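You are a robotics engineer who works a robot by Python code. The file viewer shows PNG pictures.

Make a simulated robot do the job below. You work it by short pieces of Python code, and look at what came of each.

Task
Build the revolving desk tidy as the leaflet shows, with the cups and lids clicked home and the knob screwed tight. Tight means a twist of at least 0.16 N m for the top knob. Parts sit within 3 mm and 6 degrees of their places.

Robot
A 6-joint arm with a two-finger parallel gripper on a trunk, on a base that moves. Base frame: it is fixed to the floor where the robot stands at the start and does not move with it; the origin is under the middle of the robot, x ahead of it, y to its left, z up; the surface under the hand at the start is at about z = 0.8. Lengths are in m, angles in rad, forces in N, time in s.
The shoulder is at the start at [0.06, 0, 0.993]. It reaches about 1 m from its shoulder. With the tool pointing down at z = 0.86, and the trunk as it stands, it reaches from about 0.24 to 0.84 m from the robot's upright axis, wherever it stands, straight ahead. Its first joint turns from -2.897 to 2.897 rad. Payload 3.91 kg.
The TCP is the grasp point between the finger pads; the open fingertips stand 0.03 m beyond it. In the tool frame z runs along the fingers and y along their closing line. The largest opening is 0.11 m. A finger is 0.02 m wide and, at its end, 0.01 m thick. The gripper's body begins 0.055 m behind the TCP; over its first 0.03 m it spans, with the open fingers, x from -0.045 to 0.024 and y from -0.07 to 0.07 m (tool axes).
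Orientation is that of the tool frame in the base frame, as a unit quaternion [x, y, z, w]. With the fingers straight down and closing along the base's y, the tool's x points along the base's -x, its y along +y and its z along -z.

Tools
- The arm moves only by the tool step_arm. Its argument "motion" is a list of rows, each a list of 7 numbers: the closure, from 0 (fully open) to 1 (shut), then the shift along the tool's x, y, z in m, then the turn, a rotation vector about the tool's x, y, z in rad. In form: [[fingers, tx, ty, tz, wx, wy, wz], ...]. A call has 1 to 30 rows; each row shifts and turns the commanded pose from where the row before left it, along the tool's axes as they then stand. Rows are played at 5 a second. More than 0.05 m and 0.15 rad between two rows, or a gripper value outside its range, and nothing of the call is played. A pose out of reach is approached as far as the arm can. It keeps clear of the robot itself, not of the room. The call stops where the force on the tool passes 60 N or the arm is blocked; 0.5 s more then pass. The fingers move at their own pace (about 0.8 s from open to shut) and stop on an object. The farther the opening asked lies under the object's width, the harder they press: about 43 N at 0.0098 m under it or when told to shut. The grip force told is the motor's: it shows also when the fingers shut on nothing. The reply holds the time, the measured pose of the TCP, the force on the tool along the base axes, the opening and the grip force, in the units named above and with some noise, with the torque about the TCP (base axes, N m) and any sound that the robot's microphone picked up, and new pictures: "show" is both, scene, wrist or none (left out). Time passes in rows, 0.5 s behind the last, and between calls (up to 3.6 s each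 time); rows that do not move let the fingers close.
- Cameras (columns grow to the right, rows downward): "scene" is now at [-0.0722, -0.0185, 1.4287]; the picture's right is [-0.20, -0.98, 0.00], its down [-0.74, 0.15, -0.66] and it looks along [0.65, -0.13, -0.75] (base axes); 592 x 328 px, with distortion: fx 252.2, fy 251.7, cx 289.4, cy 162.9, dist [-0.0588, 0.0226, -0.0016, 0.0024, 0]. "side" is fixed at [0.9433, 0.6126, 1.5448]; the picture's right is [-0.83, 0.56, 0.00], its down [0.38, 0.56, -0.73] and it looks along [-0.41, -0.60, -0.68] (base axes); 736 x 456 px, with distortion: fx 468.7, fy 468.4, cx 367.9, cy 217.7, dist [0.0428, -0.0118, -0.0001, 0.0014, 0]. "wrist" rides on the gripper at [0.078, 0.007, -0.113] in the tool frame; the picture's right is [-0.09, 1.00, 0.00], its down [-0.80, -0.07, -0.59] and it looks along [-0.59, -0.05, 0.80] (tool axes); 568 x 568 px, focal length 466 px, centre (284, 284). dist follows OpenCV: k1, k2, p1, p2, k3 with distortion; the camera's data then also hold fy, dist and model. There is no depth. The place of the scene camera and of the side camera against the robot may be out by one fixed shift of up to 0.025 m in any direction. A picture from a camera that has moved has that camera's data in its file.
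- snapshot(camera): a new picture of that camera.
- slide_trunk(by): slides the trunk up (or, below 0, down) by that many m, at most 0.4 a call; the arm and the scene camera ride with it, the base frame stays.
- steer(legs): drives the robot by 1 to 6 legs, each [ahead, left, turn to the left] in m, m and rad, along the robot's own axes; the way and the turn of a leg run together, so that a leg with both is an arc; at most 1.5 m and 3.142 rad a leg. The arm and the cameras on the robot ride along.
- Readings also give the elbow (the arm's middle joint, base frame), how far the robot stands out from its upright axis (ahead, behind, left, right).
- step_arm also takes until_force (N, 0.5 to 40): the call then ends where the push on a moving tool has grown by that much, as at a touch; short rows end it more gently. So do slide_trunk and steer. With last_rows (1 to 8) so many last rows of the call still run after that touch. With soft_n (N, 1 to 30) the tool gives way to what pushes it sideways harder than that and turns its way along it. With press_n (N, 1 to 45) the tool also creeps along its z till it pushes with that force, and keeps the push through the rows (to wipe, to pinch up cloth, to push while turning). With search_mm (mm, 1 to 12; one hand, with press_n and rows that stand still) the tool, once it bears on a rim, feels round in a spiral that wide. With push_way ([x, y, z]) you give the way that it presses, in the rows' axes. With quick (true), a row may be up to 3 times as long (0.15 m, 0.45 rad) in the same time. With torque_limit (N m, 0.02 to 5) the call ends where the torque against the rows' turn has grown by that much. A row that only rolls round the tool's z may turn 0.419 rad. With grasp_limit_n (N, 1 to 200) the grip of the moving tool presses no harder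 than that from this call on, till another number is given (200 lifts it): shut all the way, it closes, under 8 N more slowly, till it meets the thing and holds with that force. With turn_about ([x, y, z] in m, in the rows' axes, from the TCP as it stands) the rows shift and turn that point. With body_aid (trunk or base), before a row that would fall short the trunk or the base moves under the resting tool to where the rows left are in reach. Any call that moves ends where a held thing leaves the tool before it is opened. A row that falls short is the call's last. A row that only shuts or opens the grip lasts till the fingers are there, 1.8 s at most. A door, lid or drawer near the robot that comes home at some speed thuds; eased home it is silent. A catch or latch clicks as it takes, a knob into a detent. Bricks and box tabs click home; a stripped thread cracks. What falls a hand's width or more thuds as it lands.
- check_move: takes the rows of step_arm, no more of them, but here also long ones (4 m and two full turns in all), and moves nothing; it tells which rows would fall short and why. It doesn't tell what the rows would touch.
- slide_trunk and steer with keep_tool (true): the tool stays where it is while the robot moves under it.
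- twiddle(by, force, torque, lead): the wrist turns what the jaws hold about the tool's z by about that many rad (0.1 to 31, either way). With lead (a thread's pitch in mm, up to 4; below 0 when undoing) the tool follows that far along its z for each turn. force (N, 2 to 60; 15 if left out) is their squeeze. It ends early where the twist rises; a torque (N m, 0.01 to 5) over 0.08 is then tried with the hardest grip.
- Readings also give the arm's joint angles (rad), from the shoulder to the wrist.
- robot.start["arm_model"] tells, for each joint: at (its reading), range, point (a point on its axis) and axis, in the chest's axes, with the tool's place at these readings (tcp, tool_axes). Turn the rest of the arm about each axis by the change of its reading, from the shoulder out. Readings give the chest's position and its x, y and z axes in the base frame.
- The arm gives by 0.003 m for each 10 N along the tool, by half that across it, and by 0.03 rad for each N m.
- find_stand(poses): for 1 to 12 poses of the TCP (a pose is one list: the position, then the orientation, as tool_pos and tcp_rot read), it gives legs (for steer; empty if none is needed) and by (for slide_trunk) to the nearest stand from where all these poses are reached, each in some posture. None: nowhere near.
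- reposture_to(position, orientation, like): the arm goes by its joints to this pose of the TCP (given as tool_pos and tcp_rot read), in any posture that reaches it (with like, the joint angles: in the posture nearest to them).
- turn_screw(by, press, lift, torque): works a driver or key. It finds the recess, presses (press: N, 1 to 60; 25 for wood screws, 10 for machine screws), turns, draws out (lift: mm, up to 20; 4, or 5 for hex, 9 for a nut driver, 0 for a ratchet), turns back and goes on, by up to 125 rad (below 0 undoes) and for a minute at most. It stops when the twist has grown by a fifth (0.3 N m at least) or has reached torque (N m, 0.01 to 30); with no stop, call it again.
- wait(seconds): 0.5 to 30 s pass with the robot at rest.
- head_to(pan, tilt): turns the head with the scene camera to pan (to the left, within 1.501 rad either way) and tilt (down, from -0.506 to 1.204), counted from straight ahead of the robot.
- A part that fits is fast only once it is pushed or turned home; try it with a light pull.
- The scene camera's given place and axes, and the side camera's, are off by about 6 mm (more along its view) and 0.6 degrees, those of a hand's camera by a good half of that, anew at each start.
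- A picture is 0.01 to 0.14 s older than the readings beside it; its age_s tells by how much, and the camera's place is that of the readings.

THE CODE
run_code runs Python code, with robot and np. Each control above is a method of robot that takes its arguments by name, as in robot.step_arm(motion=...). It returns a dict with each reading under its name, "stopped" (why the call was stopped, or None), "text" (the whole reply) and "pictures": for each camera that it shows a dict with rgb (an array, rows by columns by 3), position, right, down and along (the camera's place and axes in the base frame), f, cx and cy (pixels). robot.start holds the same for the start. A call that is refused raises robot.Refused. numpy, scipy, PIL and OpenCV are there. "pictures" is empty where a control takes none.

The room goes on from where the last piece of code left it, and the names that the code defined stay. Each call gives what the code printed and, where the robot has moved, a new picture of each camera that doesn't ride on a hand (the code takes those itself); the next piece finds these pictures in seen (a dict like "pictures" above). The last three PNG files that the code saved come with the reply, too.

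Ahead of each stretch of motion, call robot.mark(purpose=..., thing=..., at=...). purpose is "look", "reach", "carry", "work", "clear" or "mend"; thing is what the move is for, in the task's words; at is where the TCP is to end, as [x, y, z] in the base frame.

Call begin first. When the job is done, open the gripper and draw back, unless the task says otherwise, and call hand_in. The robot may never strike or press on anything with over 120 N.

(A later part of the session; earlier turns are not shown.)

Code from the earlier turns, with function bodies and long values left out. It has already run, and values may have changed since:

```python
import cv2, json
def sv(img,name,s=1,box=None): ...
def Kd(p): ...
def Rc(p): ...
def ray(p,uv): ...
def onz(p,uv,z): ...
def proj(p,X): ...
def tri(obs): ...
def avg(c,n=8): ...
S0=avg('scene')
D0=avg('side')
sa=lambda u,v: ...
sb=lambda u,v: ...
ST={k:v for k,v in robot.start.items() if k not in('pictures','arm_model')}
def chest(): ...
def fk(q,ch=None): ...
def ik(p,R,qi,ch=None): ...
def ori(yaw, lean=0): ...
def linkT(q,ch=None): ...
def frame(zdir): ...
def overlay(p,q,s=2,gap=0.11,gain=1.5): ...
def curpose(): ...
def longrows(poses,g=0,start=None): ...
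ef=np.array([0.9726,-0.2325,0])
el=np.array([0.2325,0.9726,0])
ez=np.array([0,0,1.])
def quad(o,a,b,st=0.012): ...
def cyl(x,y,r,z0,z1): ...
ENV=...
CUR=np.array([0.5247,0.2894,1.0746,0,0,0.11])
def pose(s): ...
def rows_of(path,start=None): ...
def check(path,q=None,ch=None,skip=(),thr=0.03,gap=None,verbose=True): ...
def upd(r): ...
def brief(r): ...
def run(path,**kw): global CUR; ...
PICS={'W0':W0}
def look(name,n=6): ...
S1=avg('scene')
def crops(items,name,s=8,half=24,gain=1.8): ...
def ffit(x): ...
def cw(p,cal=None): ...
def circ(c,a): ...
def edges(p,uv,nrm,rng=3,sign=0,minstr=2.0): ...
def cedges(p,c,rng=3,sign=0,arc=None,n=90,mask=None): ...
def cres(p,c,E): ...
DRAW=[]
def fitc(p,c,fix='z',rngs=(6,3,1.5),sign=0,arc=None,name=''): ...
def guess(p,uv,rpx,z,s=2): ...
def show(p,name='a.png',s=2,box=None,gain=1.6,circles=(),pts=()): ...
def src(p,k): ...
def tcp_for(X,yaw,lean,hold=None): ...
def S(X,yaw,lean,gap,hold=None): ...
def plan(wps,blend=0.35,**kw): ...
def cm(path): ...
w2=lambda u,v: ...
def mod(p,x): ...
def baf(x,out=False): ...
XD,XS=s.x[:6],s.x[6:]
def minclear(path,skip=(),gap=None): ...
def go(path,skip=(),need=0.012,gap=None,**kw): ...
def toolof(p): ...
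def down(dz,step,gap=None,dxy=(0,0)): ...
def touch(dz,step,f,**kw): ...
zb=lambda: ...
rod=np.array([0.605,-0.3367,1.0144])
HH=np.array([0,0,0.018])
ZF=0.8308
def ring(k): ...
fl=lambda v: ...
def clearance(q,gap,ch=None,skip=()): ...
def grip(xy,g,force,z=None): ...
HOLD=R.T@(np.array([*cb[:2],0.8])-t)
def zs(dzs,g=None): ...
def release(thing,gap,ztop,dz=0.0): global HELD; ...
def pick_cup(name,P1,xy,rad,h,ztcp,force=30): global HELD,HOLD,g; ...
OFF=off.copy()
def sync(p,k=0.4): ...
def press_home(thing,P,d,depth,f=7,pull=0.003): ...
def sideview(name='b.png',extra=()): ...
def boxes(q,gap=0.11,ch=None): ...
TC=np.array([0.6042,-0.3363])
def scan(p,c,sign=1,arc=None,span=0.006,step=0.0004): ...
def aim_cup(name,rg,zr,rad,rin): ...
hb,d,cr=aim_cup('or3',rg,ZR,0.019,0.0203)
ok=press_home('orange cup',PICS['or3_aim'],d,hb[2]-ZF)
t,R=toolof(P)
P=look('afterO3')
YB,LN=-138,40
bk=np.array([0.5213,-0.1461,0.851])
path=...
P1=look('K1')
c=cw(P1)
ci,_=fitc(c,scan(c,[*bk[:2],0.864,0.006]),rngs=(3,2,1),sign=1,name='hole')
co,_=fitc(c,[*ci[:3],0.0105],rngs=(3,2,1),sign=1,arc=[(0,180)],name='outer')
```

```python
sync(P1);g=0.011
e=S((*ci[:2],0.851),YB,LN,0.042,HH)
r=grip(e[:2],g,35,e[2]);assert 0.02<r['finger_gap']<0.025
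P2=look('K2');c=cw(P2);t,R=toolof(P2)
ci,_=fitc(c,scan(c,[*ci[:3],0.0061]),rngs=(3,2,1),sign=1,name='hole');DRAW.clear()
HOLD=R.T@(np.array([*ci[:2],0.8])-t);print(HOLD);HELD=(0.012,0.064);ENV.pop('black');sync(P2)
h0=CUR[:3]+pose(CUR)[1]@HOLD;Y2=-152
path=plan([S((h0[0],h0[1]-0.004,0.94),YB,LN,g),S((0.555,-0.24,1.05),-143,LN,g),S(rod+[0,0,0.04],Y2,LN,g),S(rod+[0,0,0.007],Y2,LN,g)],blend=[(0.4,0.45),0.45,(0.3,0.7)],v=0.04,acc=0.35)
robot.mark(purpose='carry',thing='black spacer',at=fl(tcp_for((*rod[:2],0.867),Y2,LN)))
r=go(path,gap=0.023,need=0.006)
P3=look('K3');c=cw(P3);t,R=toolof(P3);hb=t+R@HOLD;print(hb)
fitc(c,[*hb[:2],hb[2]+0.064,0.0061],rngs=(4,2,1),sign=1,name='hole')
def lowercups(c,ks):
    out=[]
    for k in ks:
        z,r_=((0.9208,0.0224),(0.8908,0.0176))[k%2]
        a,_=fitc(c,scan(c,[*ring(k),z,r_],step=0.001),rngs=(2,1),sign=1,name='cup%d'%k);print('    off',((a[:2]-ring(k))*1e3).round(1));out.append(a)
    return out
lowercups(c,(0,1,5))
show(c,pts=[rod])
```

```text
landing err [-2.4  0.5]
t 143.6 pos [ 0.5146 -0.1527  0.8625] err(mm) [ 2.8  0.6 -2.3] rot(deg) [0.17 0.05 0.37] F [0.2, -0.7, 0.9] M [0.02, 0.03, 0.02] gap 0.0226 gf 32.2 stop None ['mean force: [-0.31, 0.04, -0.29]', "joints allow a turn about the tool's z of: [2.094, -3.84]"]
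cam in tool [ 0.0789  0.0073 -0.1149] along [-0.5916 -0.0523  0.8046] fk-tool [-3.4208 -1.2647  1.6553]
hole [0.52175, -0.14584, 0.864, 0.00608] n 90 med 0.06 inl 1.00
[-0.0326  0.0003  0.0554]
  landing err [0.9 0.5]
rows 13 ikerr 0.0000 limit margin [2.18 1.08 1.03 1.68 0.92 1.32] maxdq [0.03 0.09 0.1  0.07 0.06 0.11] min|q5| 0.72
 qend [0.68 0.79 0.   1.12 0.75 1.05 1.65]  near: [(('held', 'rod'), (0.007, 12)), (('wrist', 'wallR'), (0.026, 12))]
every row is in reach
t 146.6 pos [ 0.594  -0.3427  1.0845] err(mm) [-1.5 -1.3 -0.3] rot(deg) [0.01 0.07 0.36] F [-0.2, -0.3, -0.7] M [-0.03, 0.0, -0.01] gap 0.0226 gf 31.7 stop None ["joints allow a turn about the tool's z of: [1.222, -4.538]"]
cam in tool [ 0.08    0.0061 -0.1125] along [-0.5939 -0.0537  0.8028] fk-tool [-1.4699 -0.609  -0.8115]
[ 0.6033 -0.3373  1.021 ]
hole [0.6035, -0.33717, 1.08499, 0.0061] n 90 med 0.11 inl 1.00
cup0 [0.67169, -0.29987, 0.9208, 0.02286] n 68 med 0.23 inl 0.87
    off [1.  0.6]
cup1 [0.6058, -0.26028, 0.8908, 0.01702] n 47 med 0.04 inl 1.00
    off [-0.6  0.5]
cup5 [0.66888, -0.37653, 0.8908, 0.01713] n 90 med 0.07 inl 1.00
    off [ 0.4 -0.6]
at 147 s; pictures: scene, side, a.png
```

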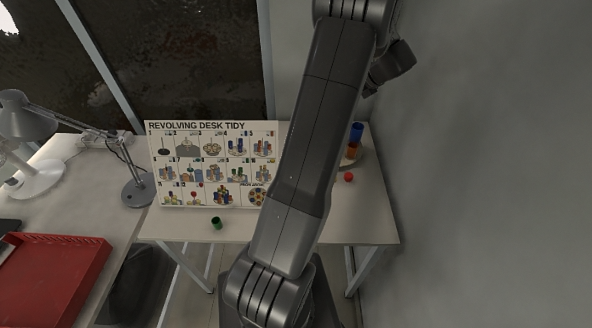

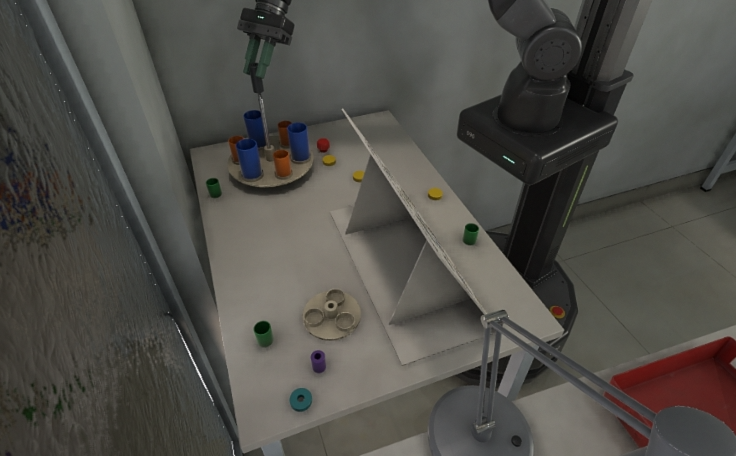

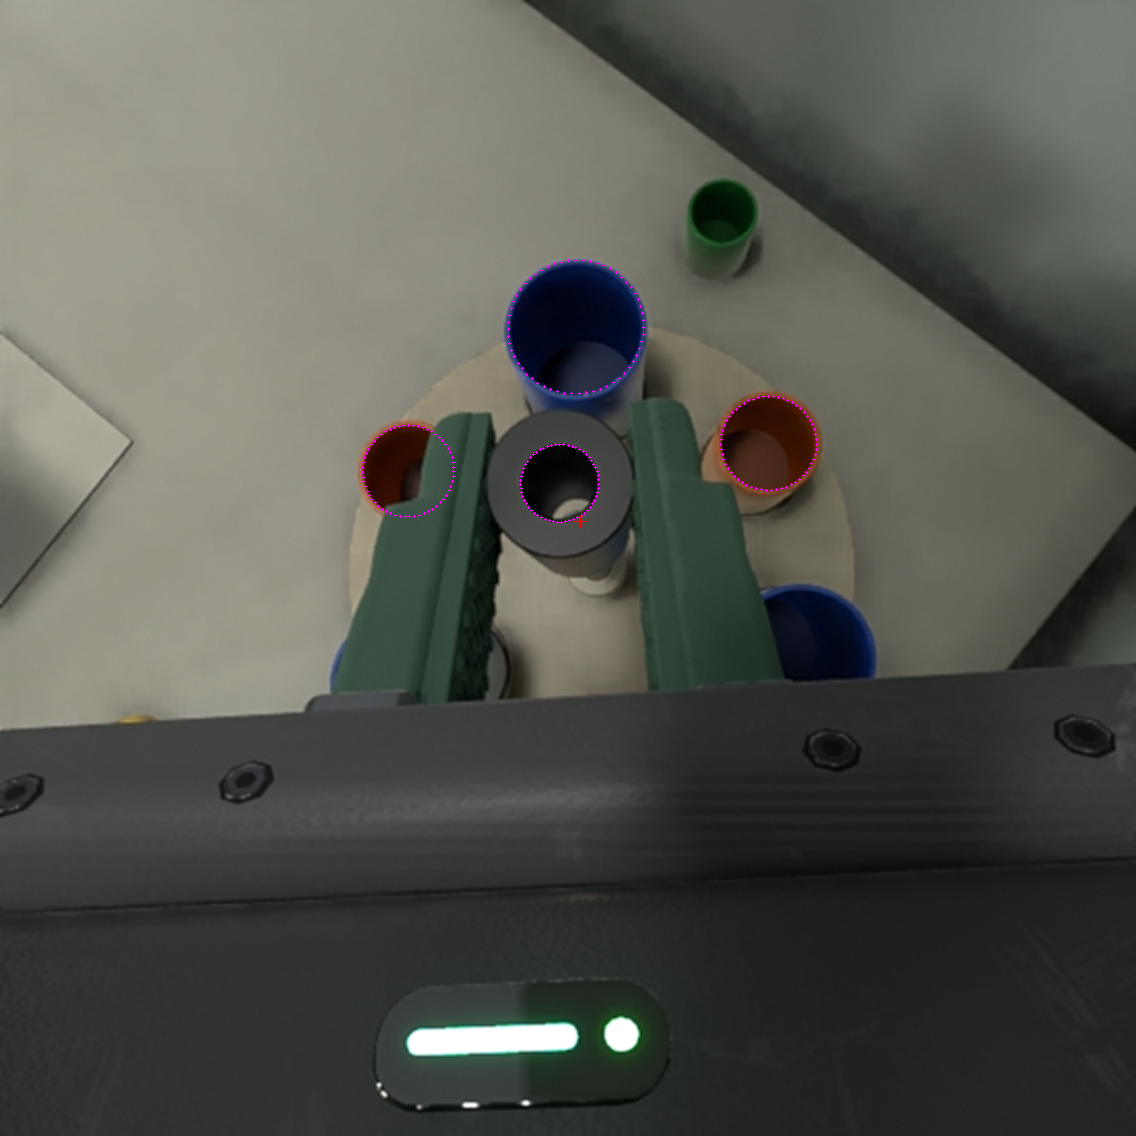

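```python
def thread(P,hb,tgt,zend,first=0.04):
    sync(P);t=toolof(P)[0]
    r=touch(first,0.005,7,dxy=t[:2]+np.array(tgt)-hb[:2]-CUR[:2])
    assert not r['stopped']
    f=np.array(r['ft_force'][:2]);f=f if np.linalg.norm(f)>1.5 else f*0
    e0=CUR+[*(f*0.00025),-0.005,0,0,0]
    e=e0.copy();e[2]=CUR[2]-(zb()-zend-0.006)
    if e[2]<e0[2]-0.005:
        r=run(plan([e0,e],v=0.018,blend=0.01),soft_n=3)
        assert not r['stopped']
    r=touch(zb()-zend+0.008,0.002,5)
    Q=look('set');t,R=toolof(Q);print('bottom',t+R@HOLD);CUR[2]=t[2];return Q
Q=thread(P3,hb,(0.6045,-0.3364),0.8668)
c=cw(Q);lowercups(c,(0,1,5));show(c)
```

```text
landing err [-1.2 -0.6]
t 148.6 pos [ 0.5957 -0.3415  1.0442] err(mm) [ 0.5 -0.2 -0.4] rot(deg) [0.12 0.4  0.15] F [-4.2, 0.2, 0.9] M [0.05, 0.1, 0.03] gap 0.0226 gf 32.4 stop None ["joints allow a turn about the tool's z of: [1.396, -4.538]"]
t 150.6 pos [ 0.5954 -0.3413  0.9365] err(mm) [ 1.3 -0.1  0.3] rot(deg) [-0.02  0.1   0.08] F [-0.5, 1.0, 0.6] M [0.02, 0.01, -0.01] gap 0.0226 gf 32.7 stop None ["joints allow a turn about the tool's z of: [1.571, -4.363]"]
t 152.3 pos [ 0.5943 -0.342   0.9312] err(mm) [ 0.2 -0.8  9. ] rot(deg) [0.12 0.13 0.02] F [0.0, 0.8, 1.0] M [-0.03, -0.02, 0.0] gap 0.0226 gf 32.5 stop stopped in row 6: the force on the tool changed by as much as was asked; the commanded pose now lies on the row's line, as far along as the tool got ["joints allow a turn about the tool's z of: [1.571, -4.363]", "stopped in row 6: the force on the tool changed by as much as was asked; the commanded pose now lies on the row's line, as far along as the tool got"]
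cam in tool [ 0.0794  0.0073 -0.1135] along [-0.5913 -0.0508  0.8048] fk-tool [-0.8212 -1.1115 -0.7004]
bottom [ 0.6039 -0.3373  0.8679]
cup0 [0.67205, -0.29987, 0.9208, 0.02255] n 52 med 0.10 inl 0.98
    off [1.4 0.6]
cup1 [0.60615, -0.2598, 0.8908, 0.0174] n 90 med 0.08 inl 1.00
    off [-0.3  1. ]
cup5 [0.66987, -0.37716, 0.8908, 0.01746] n 90 med 0.07 inl 1.00
    off [ 1.4 -1.2]
at 152 s; pictures: scene, side, a.png
```

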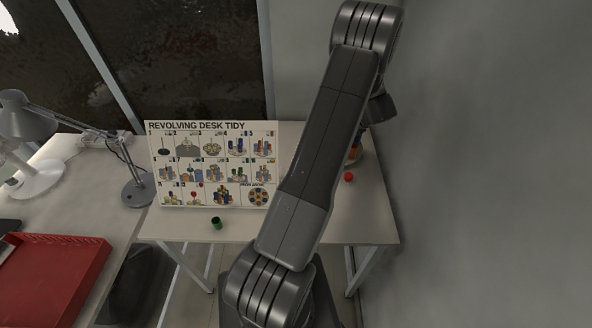

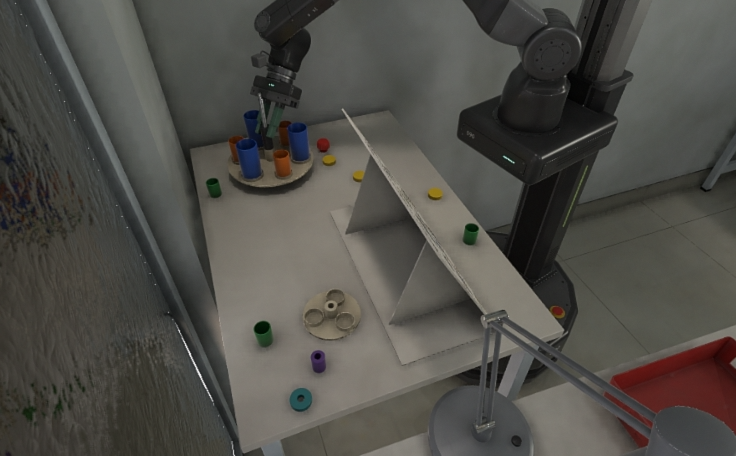

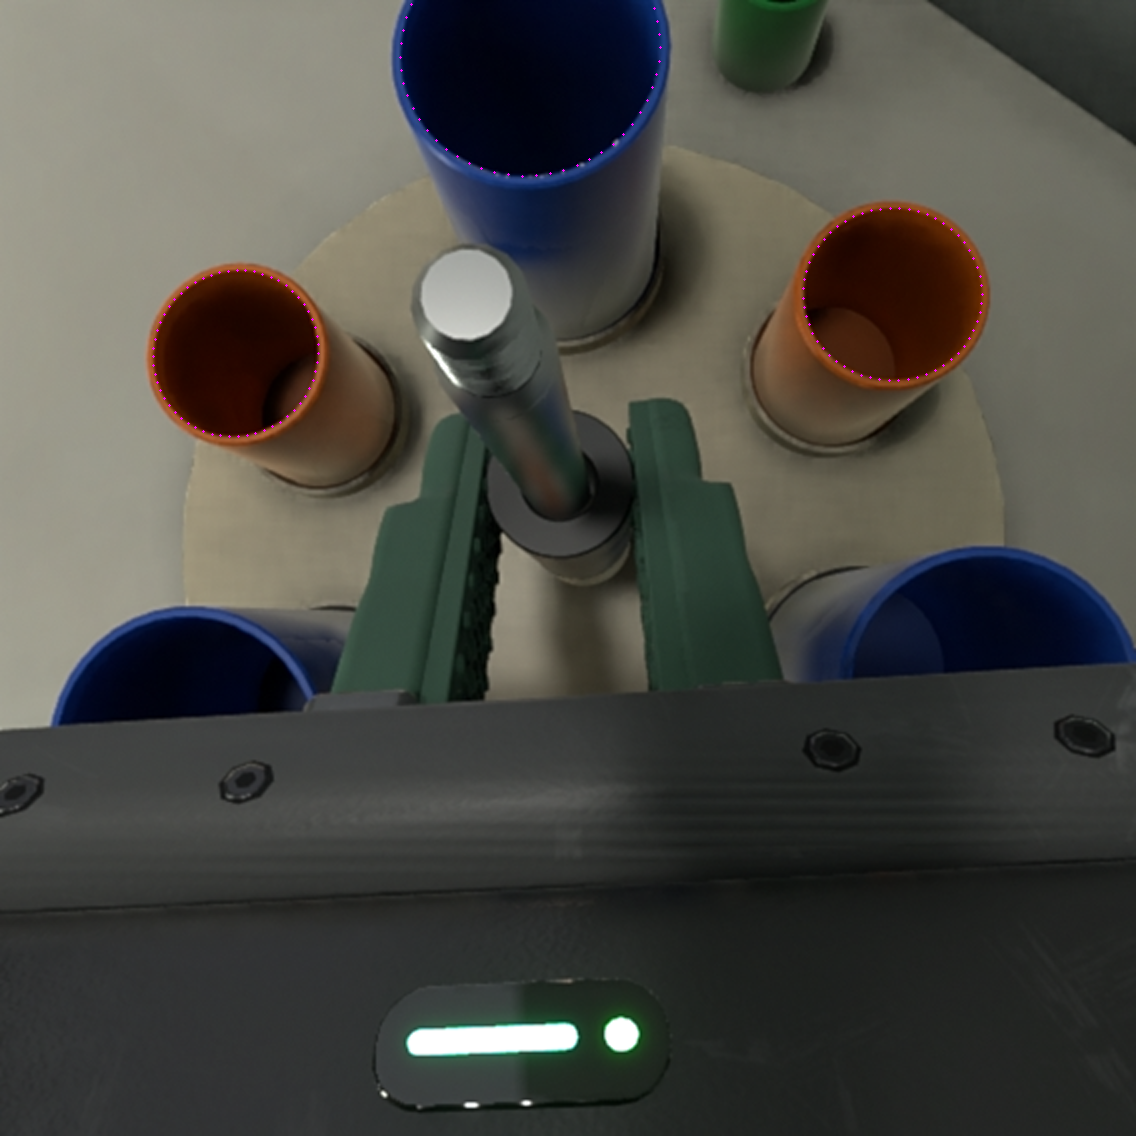

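```python
c=cw(Q);a,_=fitc(c,guess(c,(467,294),45,1.0144),rngs=(3,2,1),sign=-1,name='rodtop');fitc(c,[*a[:3],0.0031],fix='r',rngs=(2,1),sign=-1,name='rodtop r');DRAW.clear()
Dc=mod(D0,XD)
for uv in [(461,113),(528,155)]: print('shelf top',onz(Dc,uv,0.933))
print('shelf bottom',[onz(Dc,(527,184),z) for z in (0.85,0.87,0.89)])
ENV['stack']=cyl(*TC,0.012,0.867,0.932)
HELD=None
FAR={'teal':(0.8415,0.2535,0.8315),'tray':(0.716,0.1426,0.84),'g3':(0.84,0.118,0.85),'purple':(0.787,0.218,0.85)}
def quick_clear(q,ch,keys=('leaf','lamp','wallB','rib1','rib2'),gap=0.05):
    m=(9,None)
    for n,o,A,lo,hi in boxes(q,gap,ch)[:8]:
        for k in keys:
            L=(ENV[k]-o)@A;d=np.linalg.norm(np.maximum(0,np.maximum(lo-L,L-hi)),axis=1).min()
            if d<m[0]: m=(d,n+'/'+k)
    return m
for dy in (-0.08,0,0.08,0.16,0.24):
  for dx in (0,0.04,0.08,0.12,0.16,0.2):
    ch=(np.array([dx,dy,1.124]),np.eye(3));o=[]
    for k,X in FAR.items():
        q,e=ik(np.array(X),ori(-90),np.array([-0.3,1.1,0,1.0,0,1,1.8]),ch)
        m=quick_clear(q,ch) if e<1e-4 else (-1,'')
        o.append('%s %.3f %s'%(k,*m))
    print(dx,dy,o)
```

```text
rodtop [0.60404, -0.33616, 1.0144, 0.00312] n 90 med 0.09 inl 1.00
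rodtop r [0.60396, -0.33626, 1.01473, 0.0031] n 90 med 0.09 inl 1.00
shelf top [ 0.1797 -0.1073  0.933 ]
shelf top [0.1811 0.1085 0.933 ]
shelf bottom [array([0.1663, 0.1172, 0.85  ]), array([0.1889, 0.1315, 0.87  ]), array([0.2115, 0.1457, 0.89  ])]
0 -0.08 ['teal -1.000 ', 'tray 0.000 fore1/leaf', 'g3 -1.000 ', 'purple 0.000 fore1/leaf']
0.04 -0.08 ['teal -1.000 ', 'tray 0.000 fore2/leaf', 'g3 0.000 fore1/leaf', 'purple 0.000 fore1/leaf']
0.08 -0.08 ['teal 0.000 elbow/leaf', 'tray 0.000 fore2/leaf', 'g3 0.018 body/wallB', 'purple 0.004 fore1/leaf']
0.12 -0.08 ['teal 0.001 fore1/leaf', 'tray 0.000 fore2/leaf', 'g3 0.018 body/wallB', 'purple 0.014 fore1/leaf']
0.16 -0.08 ['teal 0.022 fore1/leaf', 'tray 0.000 fore2/leaf', 'g3 0.018 body/wallB', 'purple 0.023 fore1/leaf']
0.2 -0.08 ['teal 0.038 fore1/leaf', 'tray 0.000 fore2/leaf', 'g3 0.018 body/wallB', 'purple 0.030 fore1/leaf']
0 0 ['teal -1.000 ', 'tray 0.000 fore1/leaf', 'g3 0.000 elbow/leaf', 'purple 0.000 fore1/leaf']
0.04 0 ['teal 0.000 elbow/leaf', 'tray 0.000 fore2/leaf', 'g3 0.016 fore1/leaf', 'purple 0.001 fore1/leaf']
0.08 0 ['teal 0.000 fore1/leaf', 'tray 0.000 fore2/leaf', 'g3 0.018 body/wallB', 'purple 0.014 fore1/leaf']
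0.12 0 ['teal 0.018 fore1/leaf', 'tray 0.002 fore2/leaf', 'g3 0.018 body/wallB', 'purple 0.024 fore1/leaf']
0.16 0 ['teal 0.035 fore1/leaf', 'tray 0.005 fore2/leaf', 'g3 0.018 body/wallB', 'purple 0.031 fore1/leaf']
0.2 0 ['teal 0.049 body/wallB', 'tray 0.007 fore2/leaf', 'g3 0.018 body/wallB', 'purple 0.039 fore1/leaf']
0 0.08 ['teal -1.000 ', 'tray 0.000 fore2/leaf', 'g3 0.000 elbow/leaf', 'purple 0.000 fore1/leaf']
0.04 0.08 ['teal 0.000 fore1/leaf', 'tray 0.003 fore2/leaf', 'g3 0.018 body/wallB', 'purple 0.011 fore1/leaf']
0.08 0.08 ['teal 0.010 fore1/leaf', 'tray 0.008 fore2/leaf', 'g3 0.018 body/wallB', 'purple 0.023 fore1/leaf']
0.12 0.08 ['teal 0.030 fore1/leaf', 'tray 0.013 fore2/leaf', 'g3 0.018 body/wallB', 'purple 0.032 fore1/leaf']
0.16 0.08 ['teal 0.046 fore1/leaf', 'tray 0.016 fore2/leaf', 'g3 0.018 body/wallB', 'purple 0.040 fore1/leaf']
0.2 0.08 ['teal 0.049 body/wallB', 'tray 0.019 fore2/leaf', 'g3 0.018 body/wallB', 'purple 0.047 fore1/leaf']
0 0.16 ['teal 0.000 elbow/leaf', 'tray 0.001 fore1/leaf', 'g3 0.000 elbow/leaf', 'purple 0.002 fore1/leaf']
0.04 0.16 ['teal 0.000 fore1/leaf', 'tray 0.011 fore1/leaf', 'g3 0.018 body/wallB', 'purple 0.018 fore1/leaf']
0.08 0.16 ['teal 0.024 fore1/leaf', 'tray 0.018 fore2/leaf', 'g3 0.018 body/wallB', 'purple 0.031 fore1/leaf']
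0.12 0.16 ['teal 0.045 fore1/leaf', 'tray 0.024 fore2/leaf', 'g3 0.018 body/wallB', 'purple 0.042 fore1/leaf']
0.16 0.16 ['teal 0.049 body/wallB', 'tray 0.030 fore2/leaf', 'g3 0.018 body/wallB', 'purple 0.050 fore1/leaf']
0.2 0.16 ['teal 0.049 body/wallB', 'tray 0.034 fore2/leaf', 'g3 0.018 body/wallB', 'purple 0.058 fore1/leaf']
0 0.24 ['teal 0.000 elbow/leaf', 'tray 0.001 fore1/leaf', 'g3 0.000 elbow/leaf', 'purple 0.008 fore1/leaf']
0.04 0.24 ['teal 0.005 fore1/leaf', 'tray 0.011 fore1/leaf', 'g3 0.018 body/wallB', 'purple 0.026 fore1/leaf']
0.08 0.24 ['teal 0.033 fore1/leaf', 'tray 0.021 fore1/leaf', 'g3 0.018 body/wallB', 'purple 0.041 fore1/leaf']
0.12 0.24 ['teal 0.049 body/wallB', 'tray 0.031 fore1/leaf', 'g3 0.018 body/wallB', 'purple 0.053 fore1/leaf']
0.16 0.24 ['teal 0.049 body/wallB', 'tray 0.041 fore1/leaf', 'g3 0.018 body/wallB', 'purple 0.063 fore1/leaf']
0.2 0.24 ['teal 0.049 body/wallB', 'tray 0.050 fore2/leaf', 'g3 0.018 body/wallB', 'purple 0.072 fore1/leaf']
at 152 s; pictures: none, as the robot has not moved
```

```python
Sc=mod(S0,XS)
for n,uv in {'leg NL foot':(204,287),'bag a':(168,255),'bag b':(150,290),'bag c':(110,323),'leg NR foot':(352,291),'other leg':(148,326)}.items(): print(n,onz(Sc,uv,0.0),onz(Sc,uv,0.3))
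BXY=np.array([0.105,0.15]);ch=(np.array([*BXY,1.1125]),np.eye(3))
for k,(X,hold) in {'teal':((0.8415,0.2535,0.8),(0,0,0.031)),'tray':((0.716,0.1426,0.815),(0,0,0.03)),'g3':((0.84,0.118,0.82),(0,0,0.03)),'purple':((0.787,0.218,0.818),(0,0,0.03)),'g1':((0.763,-0.322,0.82),(0,0,0.03))}.items():
    print(k)
    for ln in (0,10,20,30):
        o=[]
        for yw in (-120,-90,-60,-30,-13,0,30):
            hd=np.array(hold)+([-0.008,0,0] if ln else 0)
            q,e=ik(*pose(S(X,yw,ln,0,hd)),np.array([0,1.1,0,1.0,0,1,-np.radians(yw)]),ch)
            m=quick_clear(q,ch) if e<1e-4 else (-1,'')
            o.append('%d:%.3f %s'%(yw,*m))
        print('  ',ln,o)
sv(np.clip(S1['rgb']*1.8,0,255),'a.png',4,(60,190,330,328))
```

```text
leg NL foot [0.3963 0.3762 0.    ] [0.3002 0.2956 0.3   ]
bag a [0.6186 0.5841 0.    ] [0.4759 0.4599 0.3   ]
bag b [0.4387 0.6653 0.    ] [0.3337 0.5241 0.3   ]
bag c [0.3171 0.8459 0.    ] [0.2375 0.6669 0.3   ]
leg NR foot [ 0.2095 -0.3899  0.    ] [ 0.1525 -0.31    0.3   ]
other leg [0.2654 0.6539 0.    ] [0.1967 0.5151 0.3   ]
teal
   0 ['-120:0.033 fore1/leaf', '-90:0.033 fore1/leaf', '-60:0.033 fore1/leaf', '-30:0.033 fore1/leaf', '-13:0.033 fore1/leaf', '0:0.033 fore1/leaf', '30:0.033 fore1/leaf']
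   10 ['-120:0.048 fore1/leaf', '-90:0.045 body/wallB', '-60:0.042 body/wallB', '-30:0.034 wrist/wallB', '-13:0.029 wrist/wallB', '0:0.031 fore1/leaf', '30:0.024 fore1/leaf']
   20 ['-120:0.052 fore1/leaf', '-90:0.039 body/wallB', '-60:0.017 wrist/wallB', '-30:0.000 wrist/wallB', '-13:0.000 wrist/wallB', '0:0.000 wrist/wallB', '30:0.003 elbow/leaf']
   30 ['-120:0.047 fore1/leaf', '-90:0.034 body/wallB', '-60:0.000 wrist/wallB', '-30:0.000 upper/leaf', '-13:0.000 upper/leaf', '0:-1.000 ', '30:0.000 upper/leaf']
tray
   0 ['-120:0.022 fore2/leaf', '-90:0.022 fore2/leaf', '-60:0.022 fore2/leaf', '-30:0.022 fore2/leaf', '-13:0.022 fore2/leaf', '0:0.022 fore2/leaf', '30:0.022 fore2/leaf']
   10 ['-120:0.038 fore1/leaf', '-90:0.047 fore1/leaf', '-60:0.053 fore1/leaf', '-30:0.047 fore1/leaf', '-13:0.041 fore1/leaf', '0:0.035 fore1/leaf', '30:0.019 fore1/leaf']
   20 ['-120:0.034 fore1/leaf', '-90:0.051 fore1/leaf', '-60:0.062 fore1/leaf', '-30:0.067 fore1/leaf', '-13:0.057 fore1/leaf', '0:0.047 fore1/leaf', '30:0.021 fore1/leaf']
   30 ['-120:0.030 fore1/leaf', '-90:0.051 fore1/leaf', '-60:0.062 fore1/leaf', '-30:0.055 wrist/wallB', '-13:0.045 wrist/wallB', '0:0.047 fore1/leaf', '30:0.015 fore1/leaf']
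g3
   0 ['-120:0.018 body/wallB', '-90:0.018 body/wallB', '-60:0.025 body/wallB', '-30:0.039 plug/wallB', '-13:0.041 wrist/wallB', '0:0.039 plug/wallB', '30:0.025 body/wallB']
   10 ['-120:0.022 body/wallB', '-90:0.017 body/wallB', '-60:0.012 body/wallB', '-30:0.007 wrist/wallB', '-13:0.007 wrist/wallB', '0:0.006 wrist/wallB', '30:0.014 body/wallB']
   20 ['-120:0.026 body/wallB', '-90:0.011 body/wallB', '-60:0.000 fore2/wallB', '-30:0.000 fore2/wallB', '-13:0.000 fore2/wallB', '0:0.000 fore2/wallB', '30:0.000 wrist/wallB']
   30 ['-120:0.030 body/wallB', '-90:0.000 fore2/wallB', '-60:0.000 fore2/wallB', '-30:0.000 upper/leaf', '-13:0.000 upper/leaf', '0:0.000 upper/leaf', '30:0.000 upper/leaf']
purple
   0 ['-120:0.034 fore1/leaf', '-90:0.034 fore1/leaf', '-60:0.034 fore1/leaf', '-30:0.034 fore1/leaf', '-13:0.034 fore1/leaf', '0:0.034 fore1/leaf', '30:0.034 fore1/leaf']
   10 ['-120:0.051 fore1/leaf', '-90:0.062 fore1/leaf', '-60:0.063 fore1/leaf', '-30:0.057 fore1/leaf', '-13:0.051 fore1/leaf', '0:0.046 fore1/leaf', '30:0.034 fore1/leaf']
   20 ['-120:0.053 fore1/leaf', '-90:0.065 fore1/leaf', '-60:0.062 wrist/wallB', '-30:0.037 wrist/wallB', '-13:0.032 wrist/wallB', '0:0.034 wrist/wallB', '30:0.028 fore1/leaf']
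   30 ['-120:0.048 fore1/leaf', '-90:0.062 fore1/leaf', '-60:0.036 fore2/wallB', '-30:0.006 wrist/wallB', '-13:0.000 wrist/wallB', '0:0.002 wrist/wallB', '30:0.008 fore1/leaf']
g1
   0 ['-120:0.000 fore2/wallB', '-90:0.000 fore2/wallB', '-60:0.000 fore2/wallB', '-30:0.000 fore2/wallB', '-13:0.000 fore2/wallB', '0:0.000 fore2/wallB', '30:0.000 fore2/wallB']
   10 ['-120:0.000 fore2/wallB', '-90:0.000 upper/leaf', '-60:0.000 upper/leaf', '-30:0.000 upper/leaf', '-13:0.000 upper/leaf', '0:0.000 upper/leaf', '30:0.000 upper/leaf']
   20 ['-120:0.000 fore2/wallB', '-90:-1.000 ', '-60:-1.000 ', '-30:-1.000 ', '-13:-1.000 ', '0:-1.000 ', '30:0.000 upper/leaf']
   30 ['-120:0.000 elbow/leaf', '-90:-1.000 ', '-60:-1.000 ', '-30:-1.000 ', '-13:-1.000 ', '0:-1.000 ', '30:-1.000 ']
at 152 s; pictures: a.png
```

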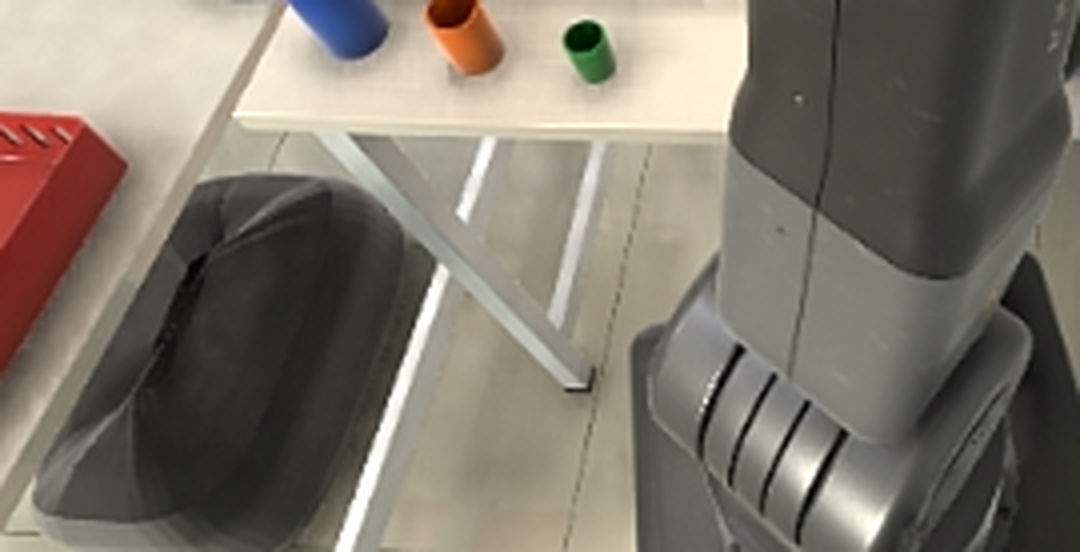

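```python
def lines_overlay(p,name,box,s):
    im=cv2.resize(np.clip(p['rgb']*2,0,255).astype(np.uint8),None,fx=s,fy=s,interpolation=cv2.INTER_CUBIC)
    for (a,b),col in [((0.02,0.02),(255,0,0)),((0.05,0.05),(0,255,0)),((0.05,0.02),(0,0,255))]:
        o=np.array([0.7485,-0.5483,0.8])+ef*a-el*b
        for z in np.arange(0,0.45,0.02):
            u=(proj(p,o+ez*z)+.5)*s;cv2.circle(im,(int(u[0]),int(u[1])),1,col,-1)
    sv(im,name,1,[b*s for b in box])
lines_overlay(Sc,'a.png',(240,0,440,130),5)
lines_overlay(Dc,'b.png',(0,0,300,456),3)
```

```text
at 152 s; pictures: a.png, b.png
```

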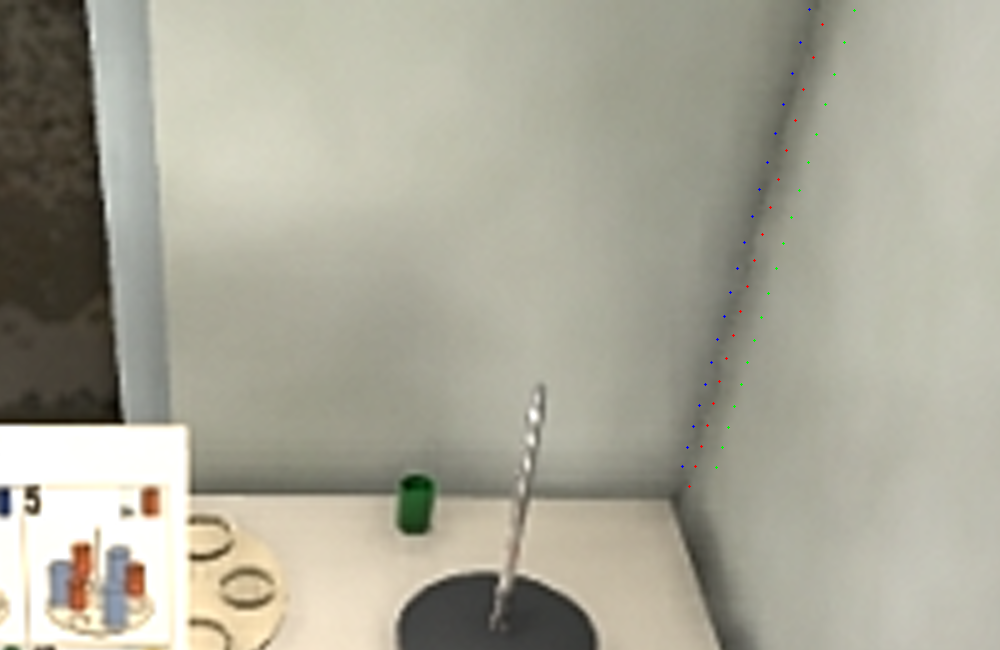

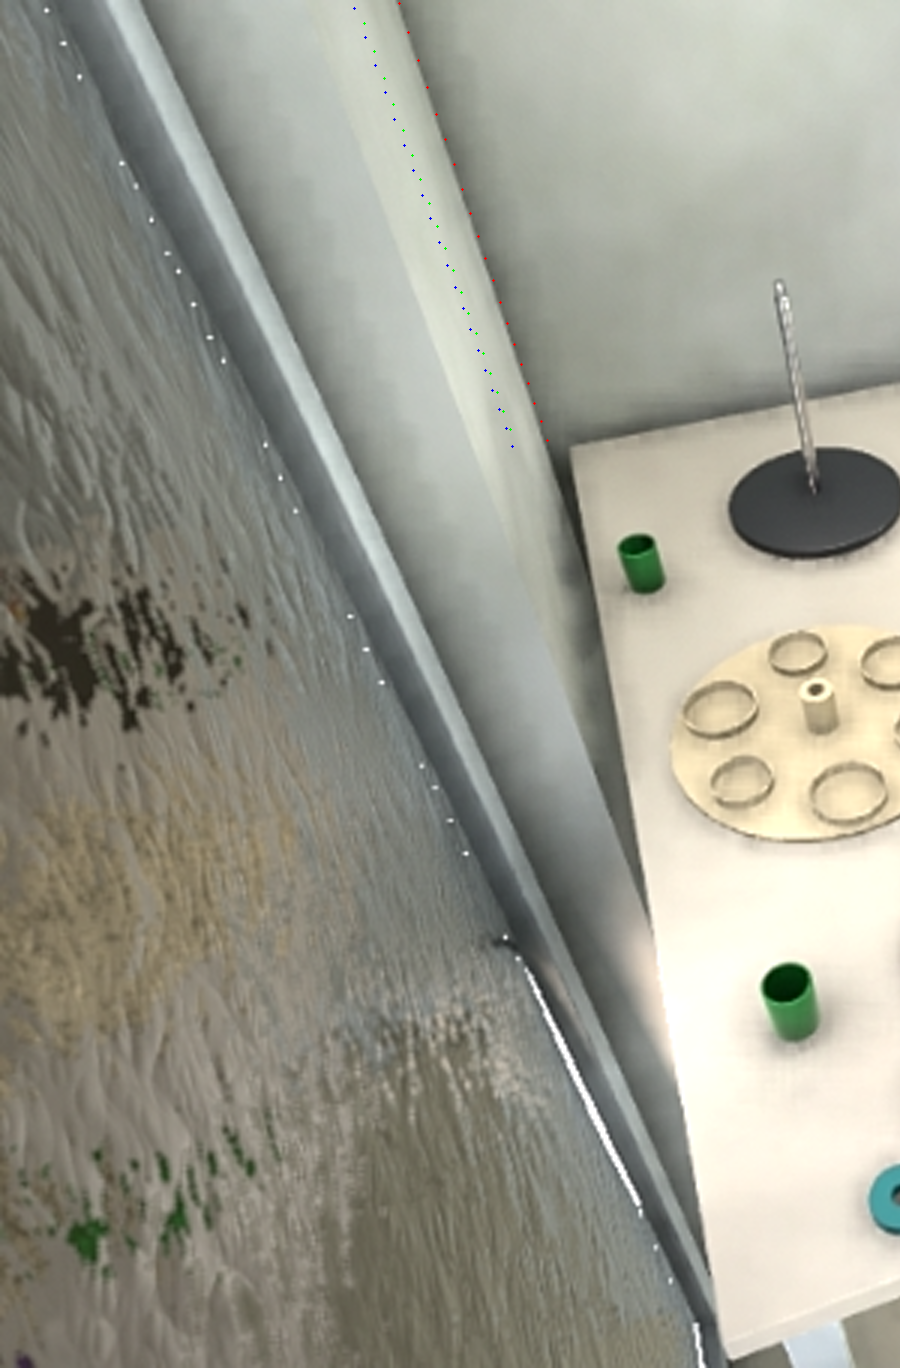

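```python
FR=np.array([0.7485,-0.5483,0.8])
v=ray(Sc,(273.6,84));X=Sc['position']+v*(((FR+ef*0.02-Sc['position'])@ef)/(v@ef));print('recess starts',X,(X-FR)@el)
LW=(X-FR)@el+0.02
ENV['wallB']=np.r_[quad(FR+ef*0.02,el*LW,ez*0.8,0.015),quad(FR+ef*0.02+el*LW,ef*0.08,ez*0.8,0.02),quad(FR+ef*0.10+el*LW,el*0.7,ez*0.8,0.025)]
ENV['wallR']=quad(FR-el*0.018+ef*0.02,-ef*0.92,ez*0.8,0.02)
for uv in [(496,680),(432,740),(526,752)]:
    X=onz(Dc,sb(*uv),0.8135);print(X)
print(onz(Dc,sb(482,707),0.83),onz(Dc,sb(486,733),0.804))
sync(Q)
R=pose(CUR)[1]
s1=CUR.copy();s1[5]=0.036
s2=s1.copy();s2[:3]+=-R[:,2]*0.07+[0,0,0.02]
s3=np.array([0.565,-0.335,1.135,-128,25,0.046])
path=np.r_[[s1],plan([s2,(s2[0],s2[1],1.08,-148,37,0.04),s3],start=s1,blend=0.45)]
robot.mark(purpose='clear',thing='black spacer',at=fl(s3))
r=go(path,need=0.005)
q=np.array(ST['joint angles'])
for a in np.linspace(0,1,5):
    cl=clearance(q,0.046,(np.array([*(BXY*a),1.1125]),np.eye(3)));k=min(cl,key=cl.get);print(k,cl[k]);assert cl[k]>0.04
robot.mark(purpose='reach',thing='teal washer',at=[0.8415,0.2535,0.831])
r=robot.steer(legs=[[0.103,0.15,0.0]]);upd(r);print(r['text'])
```

```text
recess starts [ 0.867  -0.1387  0.8605] 0.42597294284996756
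[0.6906 0.1155 0.8135]
[0.7473 0.1321 0.8135]
[0.7041 0.1727 0.8135]
[0.7144 0.1393 0.83  ] [0.7141 0.1407 0.804 ]
  landing err [-0.2 -1.2]
rows 10 ikerr 0.0000 limit margin [2.11 1.03 0.95 1.98 0.61 1.43] maxdq [0.03 0.06 0.05 0.09 0.1  0.06] min|q5| 0.87
 qend [0.63 0.76 0.   0.98 0.44 1.4  1.53]  near: [(('wrist', 'wallR'), (0.005, 4)), (('f1', 'stack'), (0.006, 0)), (('f2', 'stack'), (0.006, 1)), (('F1', 'cC'), (0.011, 0)), (('F2', 'cA'), (0.011, 0)), (('f1', 'rod'), (0.013, 1)), (('f2', 'rod'), (0.014, 1)), (('f2', 'cA'), (0.016, 0)), (('F1', 'stack'), (0.016, 0)), (('F2', 'stack'), (0.016, 0))]
Traceback (most recent call last):
  File "code62", line 17, in <module>
    r=go(path,need=0.005)
  File "code18", line 17, in go
    assert minclear(path,skip,gap)>=need,'too near'
           ^^^^^^^^^^^^^^^^^^^^^^^^^^^^^
AssertionError: too near
at 152 s; pictures: none, as the robot has not moved
```

```python
s2=s1.copy();s2[:3]+=-R[:,2]*0.025+[0,0,0.06]
s3=np.array([0.58,-0.32,1.14,-128,22,0.046])
path=np.r_[[s1],plan([s2,s3],start=s1,blend=0.45)]
robot.mark(purpose='clear',thing='black spacer',at=fl(s3))
r=go(path,need=0.01,skip=('stack',))
q=np.array(ST['joint angles'])
for a in np.linspace(0,1,5):
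    cl=clearance(q,0.046,(np.array([*(BXY*a),1.1125]),np.eye(3)));k=min(cl,key=cl.get);print(k,cl[k]);assert cl[k]>0.04
Pb=look('beforedrive')
robot.mark(purpose='reach',thing='teal washer',at=[0.8415,0.2535,0.831])
r=robot.steer(legs=[[0.103,0.15,0.0]]);upd(r);print(r['text'])
Pa=look('afterdrive')
for P in (Pb,Pa):
    c=cw(P);fitc(c,scan(c,[0.764,-0.3225,0.841,0.0133],step=0.001,span=0.012),rngs=(2,1),sign=1,name='g1')
DRAW.clear();show(c,s=1.5,pts=[rod],circles=[[0.764,-0.3225,0.841,0.0133]])
```

```text
rows 9 ikerr 0.0000 limit margin [2.16 1.03 0.94 1.98 0.62 1.4 ] maxdq [0.03 0.06 0.05 0.11 0.1  0.06] min|q5| 0.87
 qend [0.57 0.75 0.   0.97 0.39 1.39 1.59]  near: [(('f1', 'rod'), (0.009, 3)), (('F1', 'cC'), (0.011, 0)), (('F2', 'cA'), (0.011, 0)), (('f2', 'rod'), (0.014, 2)), (('f2', 'cA'), (0.016, 0)), (('f1', 'cC'), (0.017, 0)), (('F1', 'rod'), (0.021, 3)), (('body', 'rod'), (0.024, 0)), (('F2', 'rod'), (0.024, 1)), (('wrist', 'wallR'), (0.024, 3))]
Traceback (most recent call last):
  File "code63", line 6, in <module>
    r=go(path,need=0.01,skip=('stack',))
  File "code18", line 17, in go
    assert minclear(path,skip,gap)>=need,'too near'
           ^^^^^^^^^^^^^^^^^^^^^^^^^^^^^
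AssertionError: too near
at 152 s; pictures: none, as the robot has not moved
```

```python
s2=s1.copy();s2[:3]+=-R[:,2]*0.03+[0,0,0.10];s2[4]=35;s2[5]=0.04
path=np.r_[[s1],plan([s2,s3],start=s1,blend=0.3)]
robot.mark(purpose='clear',thing='black spacer',at=fl(s3))
r=go(path,need=0.01,skip=('stack',))
q=np.array(ST['joint angles'])
for a in np.linspace(0,1,5):
    cl=clearance(q,0.046,(np.array([*(BXY*a),1.1125]),np.eye(3)));k=min(cl,key=cl.get);print(k,cl[k]);assert cl[k]>0.04
Pb=look('beforedrive')
robot.mark(purpose='reach',thing='teal washer',at=[0.8415,0.2535,0.831])
r=robot.steer(legs=[[0.103,0.15,0.0]]);upd(r);print(r['text'])
Pa=look('afterdrive')
for P in (Pb,Pa):
    c=cw(P);fitc(c,scan(c,[0.764,-0.3225,0.841,0.0133],step=0.001,span=0.012),rngs=(2,1),sign=1,name='g1')
DRAW.clear();show(c,s=1.5,pts=[rod],circles=[[0.764,-0.3225,0.841,0.0133]])
```

```text
rows 9 ikerr 0.0000 limit margin [2.17 1.03 0.94 1.98 0.62 1.35] maxdq [0.03 0.07 0.05 0.1  0.11 0.09] min|q5| 0.87
 qend [0.57 0.75 0.   0.97 0.39 1.39 1.59]  near: [(('F1', 'cC'), (0.011, 0)), (('F2', 'cA'), (0.011, 0)), (('f1', 'rod'), (0.013, 1)), (('f2', 'rod'), (0.014, 0)), (('f2', 'cA'), (0.016, 0)), (('f1', 'cC'), (0.017, 0)), (('F1', 'rod'), (0.023, 1)), (('body', 'rod'), (0.024, 0)), (('F2', 'rod'), (0.024, 0)), (('wrist', 'wallR'), (0.029, 3))]
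every row is in reach
t 155.0 pos [ 0.5802 -0.321   1.1385] err(mm) [ 0.2 -1.  -1.5] rot(deg) [ 0.09 -0.18  0.23] F [0.1, 0.5, -0.4] M [0.01, -0.01, -0.01] gap 0.0447 gf 0.1 stop None ["joints allow a turn about the tool's z of: [1.396, -4.538]"]
('wrist', 'wallR') 0.06859119258688809
('f1', 'rod') 0.10111506204250859
('f1', 'rod') 0.12635795601210179
('body', 'wallB') 0.12744376036500976
('body', 'wallB') 0.11053971799949719
cam in tool [ 0.0787  0.0074 -0.1161] along [-0.5937 -0.0522  0.803 ] fk-tool [-1.124  -0.1134  0.3891]
clock: 156.3
tool_pos: [0.6853, -0.1738, 1.138]
tcp_rot: [0.882, 0.431, 0.17, -0.083]
ft_force: [0.1, -0.2, -0.3]
moment: [-0.04, 0.02, 0.0]
finger_gap: 0.0447
gripper_force: 0.1
joint angles: [0.579, 0.757, 0.0, 0.972, 0.391, 1.393, 1.585]
elbow: [0.379, 0.0036, 1.4594]
trunk travel left (down, up): [-0.528, 0.012]
robot x, y, heading: [0.0965, 0.1427, -0.002]
stands out: [0.627, 0.28, 0.28, 0.437]
chest position: [0.1076, 0.1463, 1.1121]
chest axes: [[1.0, -0.0001, -0.0031], [0.0001, 1.0, -0.0014], [0.0031, 0.0014, 1.0]]
head pan, tilt: [-0.204, 0.85]
cam in tool [ 0.0789  0.0076 -0.1138] along [-0.5909 -0.0517  0.8052] fk-tool [ 0.1482 -0.2766 -0.511 ]
g1 [0.76406, -0.323, 0.841, 0.01379] n 77 med 0.19 inl 0.83
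g1 [0.76494, -0.32034, 0.841, 0.01337] n 77 med 0.13 inl 0.99
at 156 s; pictures: scene, side, a.png
```

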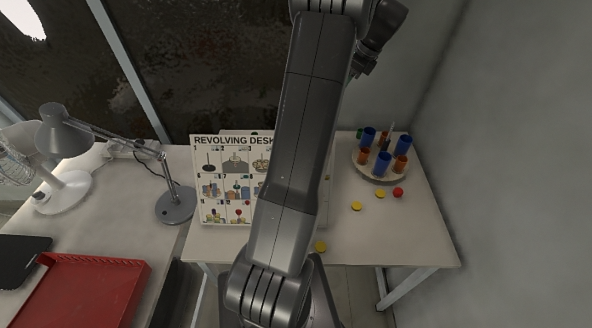

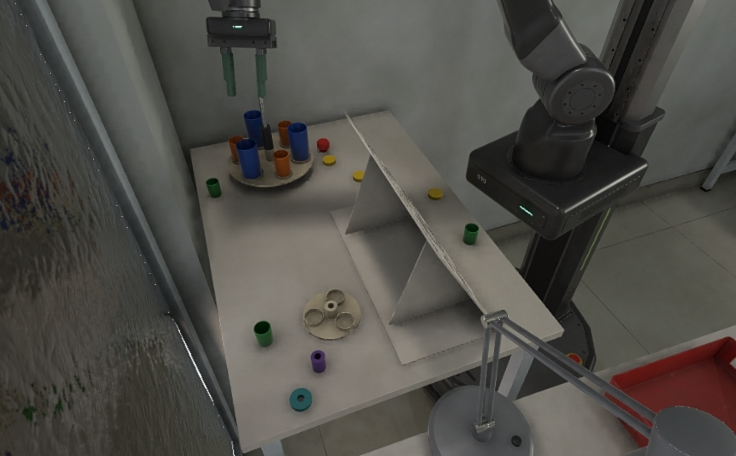

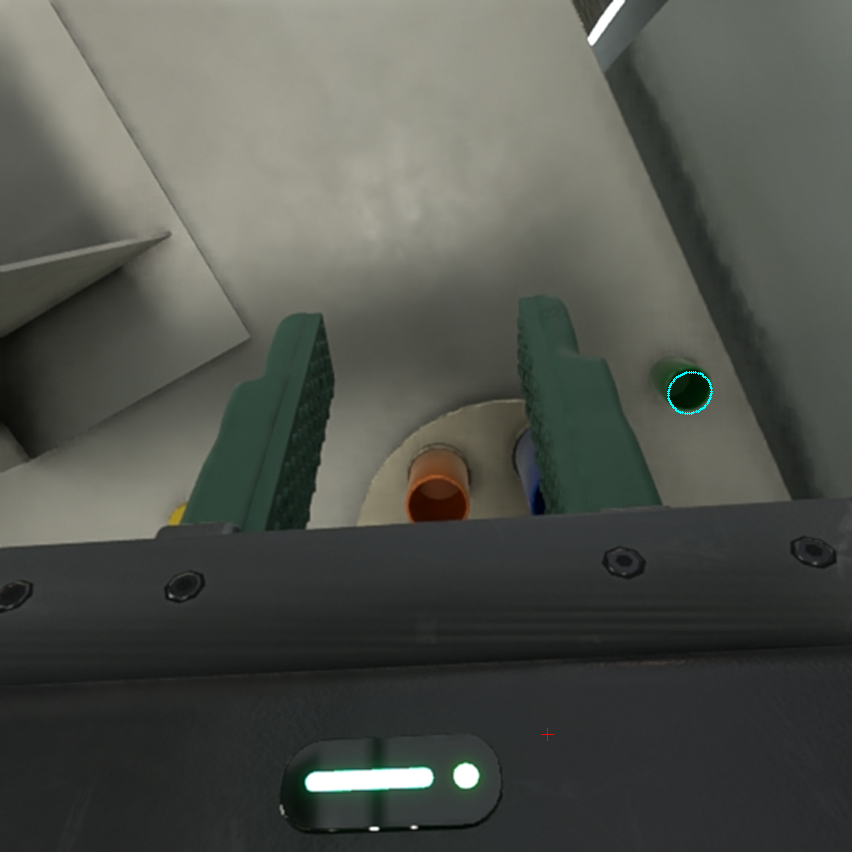

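```python
CUR[:3]=toolof(Pa)[0];OFF[:2]=0;MEAN=np.zeros(2);NM=1
def sync(p,k=0.4):
    global NM
    t=toolof(p)[0];cmd=CUR[:2]-OFF[:2]+MEAN;e=t[:2]-cmd
    if not p.get('used'):
        NM=min(NM+1,6);MEAN[:]+=e/NM;p['used']=True
    cmd=CUR[:2]-OFF[:2]+MEAN
    new=cmd+k*(t[:2]-cmd);OFF[:2]+=new-CUR[:2];CUR[:2]=new;CUR[2]+=0.5*(t[2]-CUR[2])
    print('  landing err',(e*1e3).round(1))
ENV['stray']=np.r_[cyl(0.714,0.14,0.056,0.8,0.8135),cyl(0.714,0.14,0.012,0.8,0.832)]
YB,LN=-100,15;HT=np.array([-0.004,0,0.0321]);tl=np.array([0.8415,0.2535,0.8])
path=plan([(0.79,0.1,1.12,-108,17,0.05),S(tl+[0,0,0.18],YB,LN,0.052,HT),S(tl+[0,0,0.03],YB,LN,0.052,HT)],blend=[0.45,(0.45,0.6)])
robot.mark(purpose='reach',thing='teal washer',at=fl(S(tl,YB,LN,0,HT)))
check([path[-1],S(tl,YB,LN,0.05,HT)],q=check(path,verbose=False),thr=0.06)
r=go(path,need=0.02)
P1=look('L1');c=cw(P1)
ci,_=fitc(c,scan(c,[*tl[:2],0.808,0.017],step=0.001,arc=[(180,360)]),rngs=(3,2,1),sign=1,arc=[(170,370)],name='outer')
cb,_=fitc(c,[*ci[:2],0.8,ci[3]],rngs=(3,2,1),sign=1,fix='zr',arc=[(10,170)],name='foot')
show(c)
```

```text
rows 2 ikerr 0.0000 limit margin [2.69 0.78 0.82 2.55 1.04 1.25] maxdq [0.   0.05 0.01 0.01 0.03 0.01] min|q5| 0.94
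 qend [-0.17  1.28  0.    0.86  0.31  0.94  1.74]  near: [(('f1', 'teal'), (0.008, 1)), (('f2', 'teal'), (0.008, 1)), (('F2', 'purple'), (0.018, 1)), (('f2', 'purple'), (0.019, 1)), (('F1', 'teal'), (0.022, 1)), (('F2', 'teal'), (0.022, 1)), (('body', 'purple'), (0.046, 1)), (('plug', 'purple'), (0.049, 1)), (('fore1', 'leaf'), (0.058, 1))]
rows 16 ikerr 0.0000 limit margin [2.31 0.83 0.84 2.48 0.63 1.2 ] maxdq [0.08 0.07 0.03 0.01 0.06 0.03] min|q5| 0.97
 qend [-0.17  1.23  0.    0.87  0.3   0.97  1.75]  near: [(('f1', 'teal'), (0.024, 15)), (('f2', 'teal'), (0.024, 15)), (('F2', 'purple'), (0.026, 15)), (('f2', 'purple'), (0.027, 15))]
every row is in reach
t 160.7 pos [0.8388 0.2465 0.8636] err(mm) [-1.9 -2.6  1.6] rot(deg) [ 0.08 -0.09  0.09] F [-0.6, -0.1, 1.1] M [0.01, 0.02, 0.0] gap 0.0505 gf 0.0 stop None ["joints allow a turn about the tool's z of: [1.222, -4.712]"]
cam in tool [ 0.0788  0.0062 -0.114 ] along [-0.592  -0.0541  0.8041] fk-tool [-0.7275  0.3678  1.7549]
outer [0.84096, 0.25538, 0.808, 0.01787] n 47 med 0.20 inl 0.94
foot [0.84064, 0.25462, 0.8, 0.01787] n 29 med 0.31 inl 0.72
at 161 s; pictures: scene, side, a.png
```

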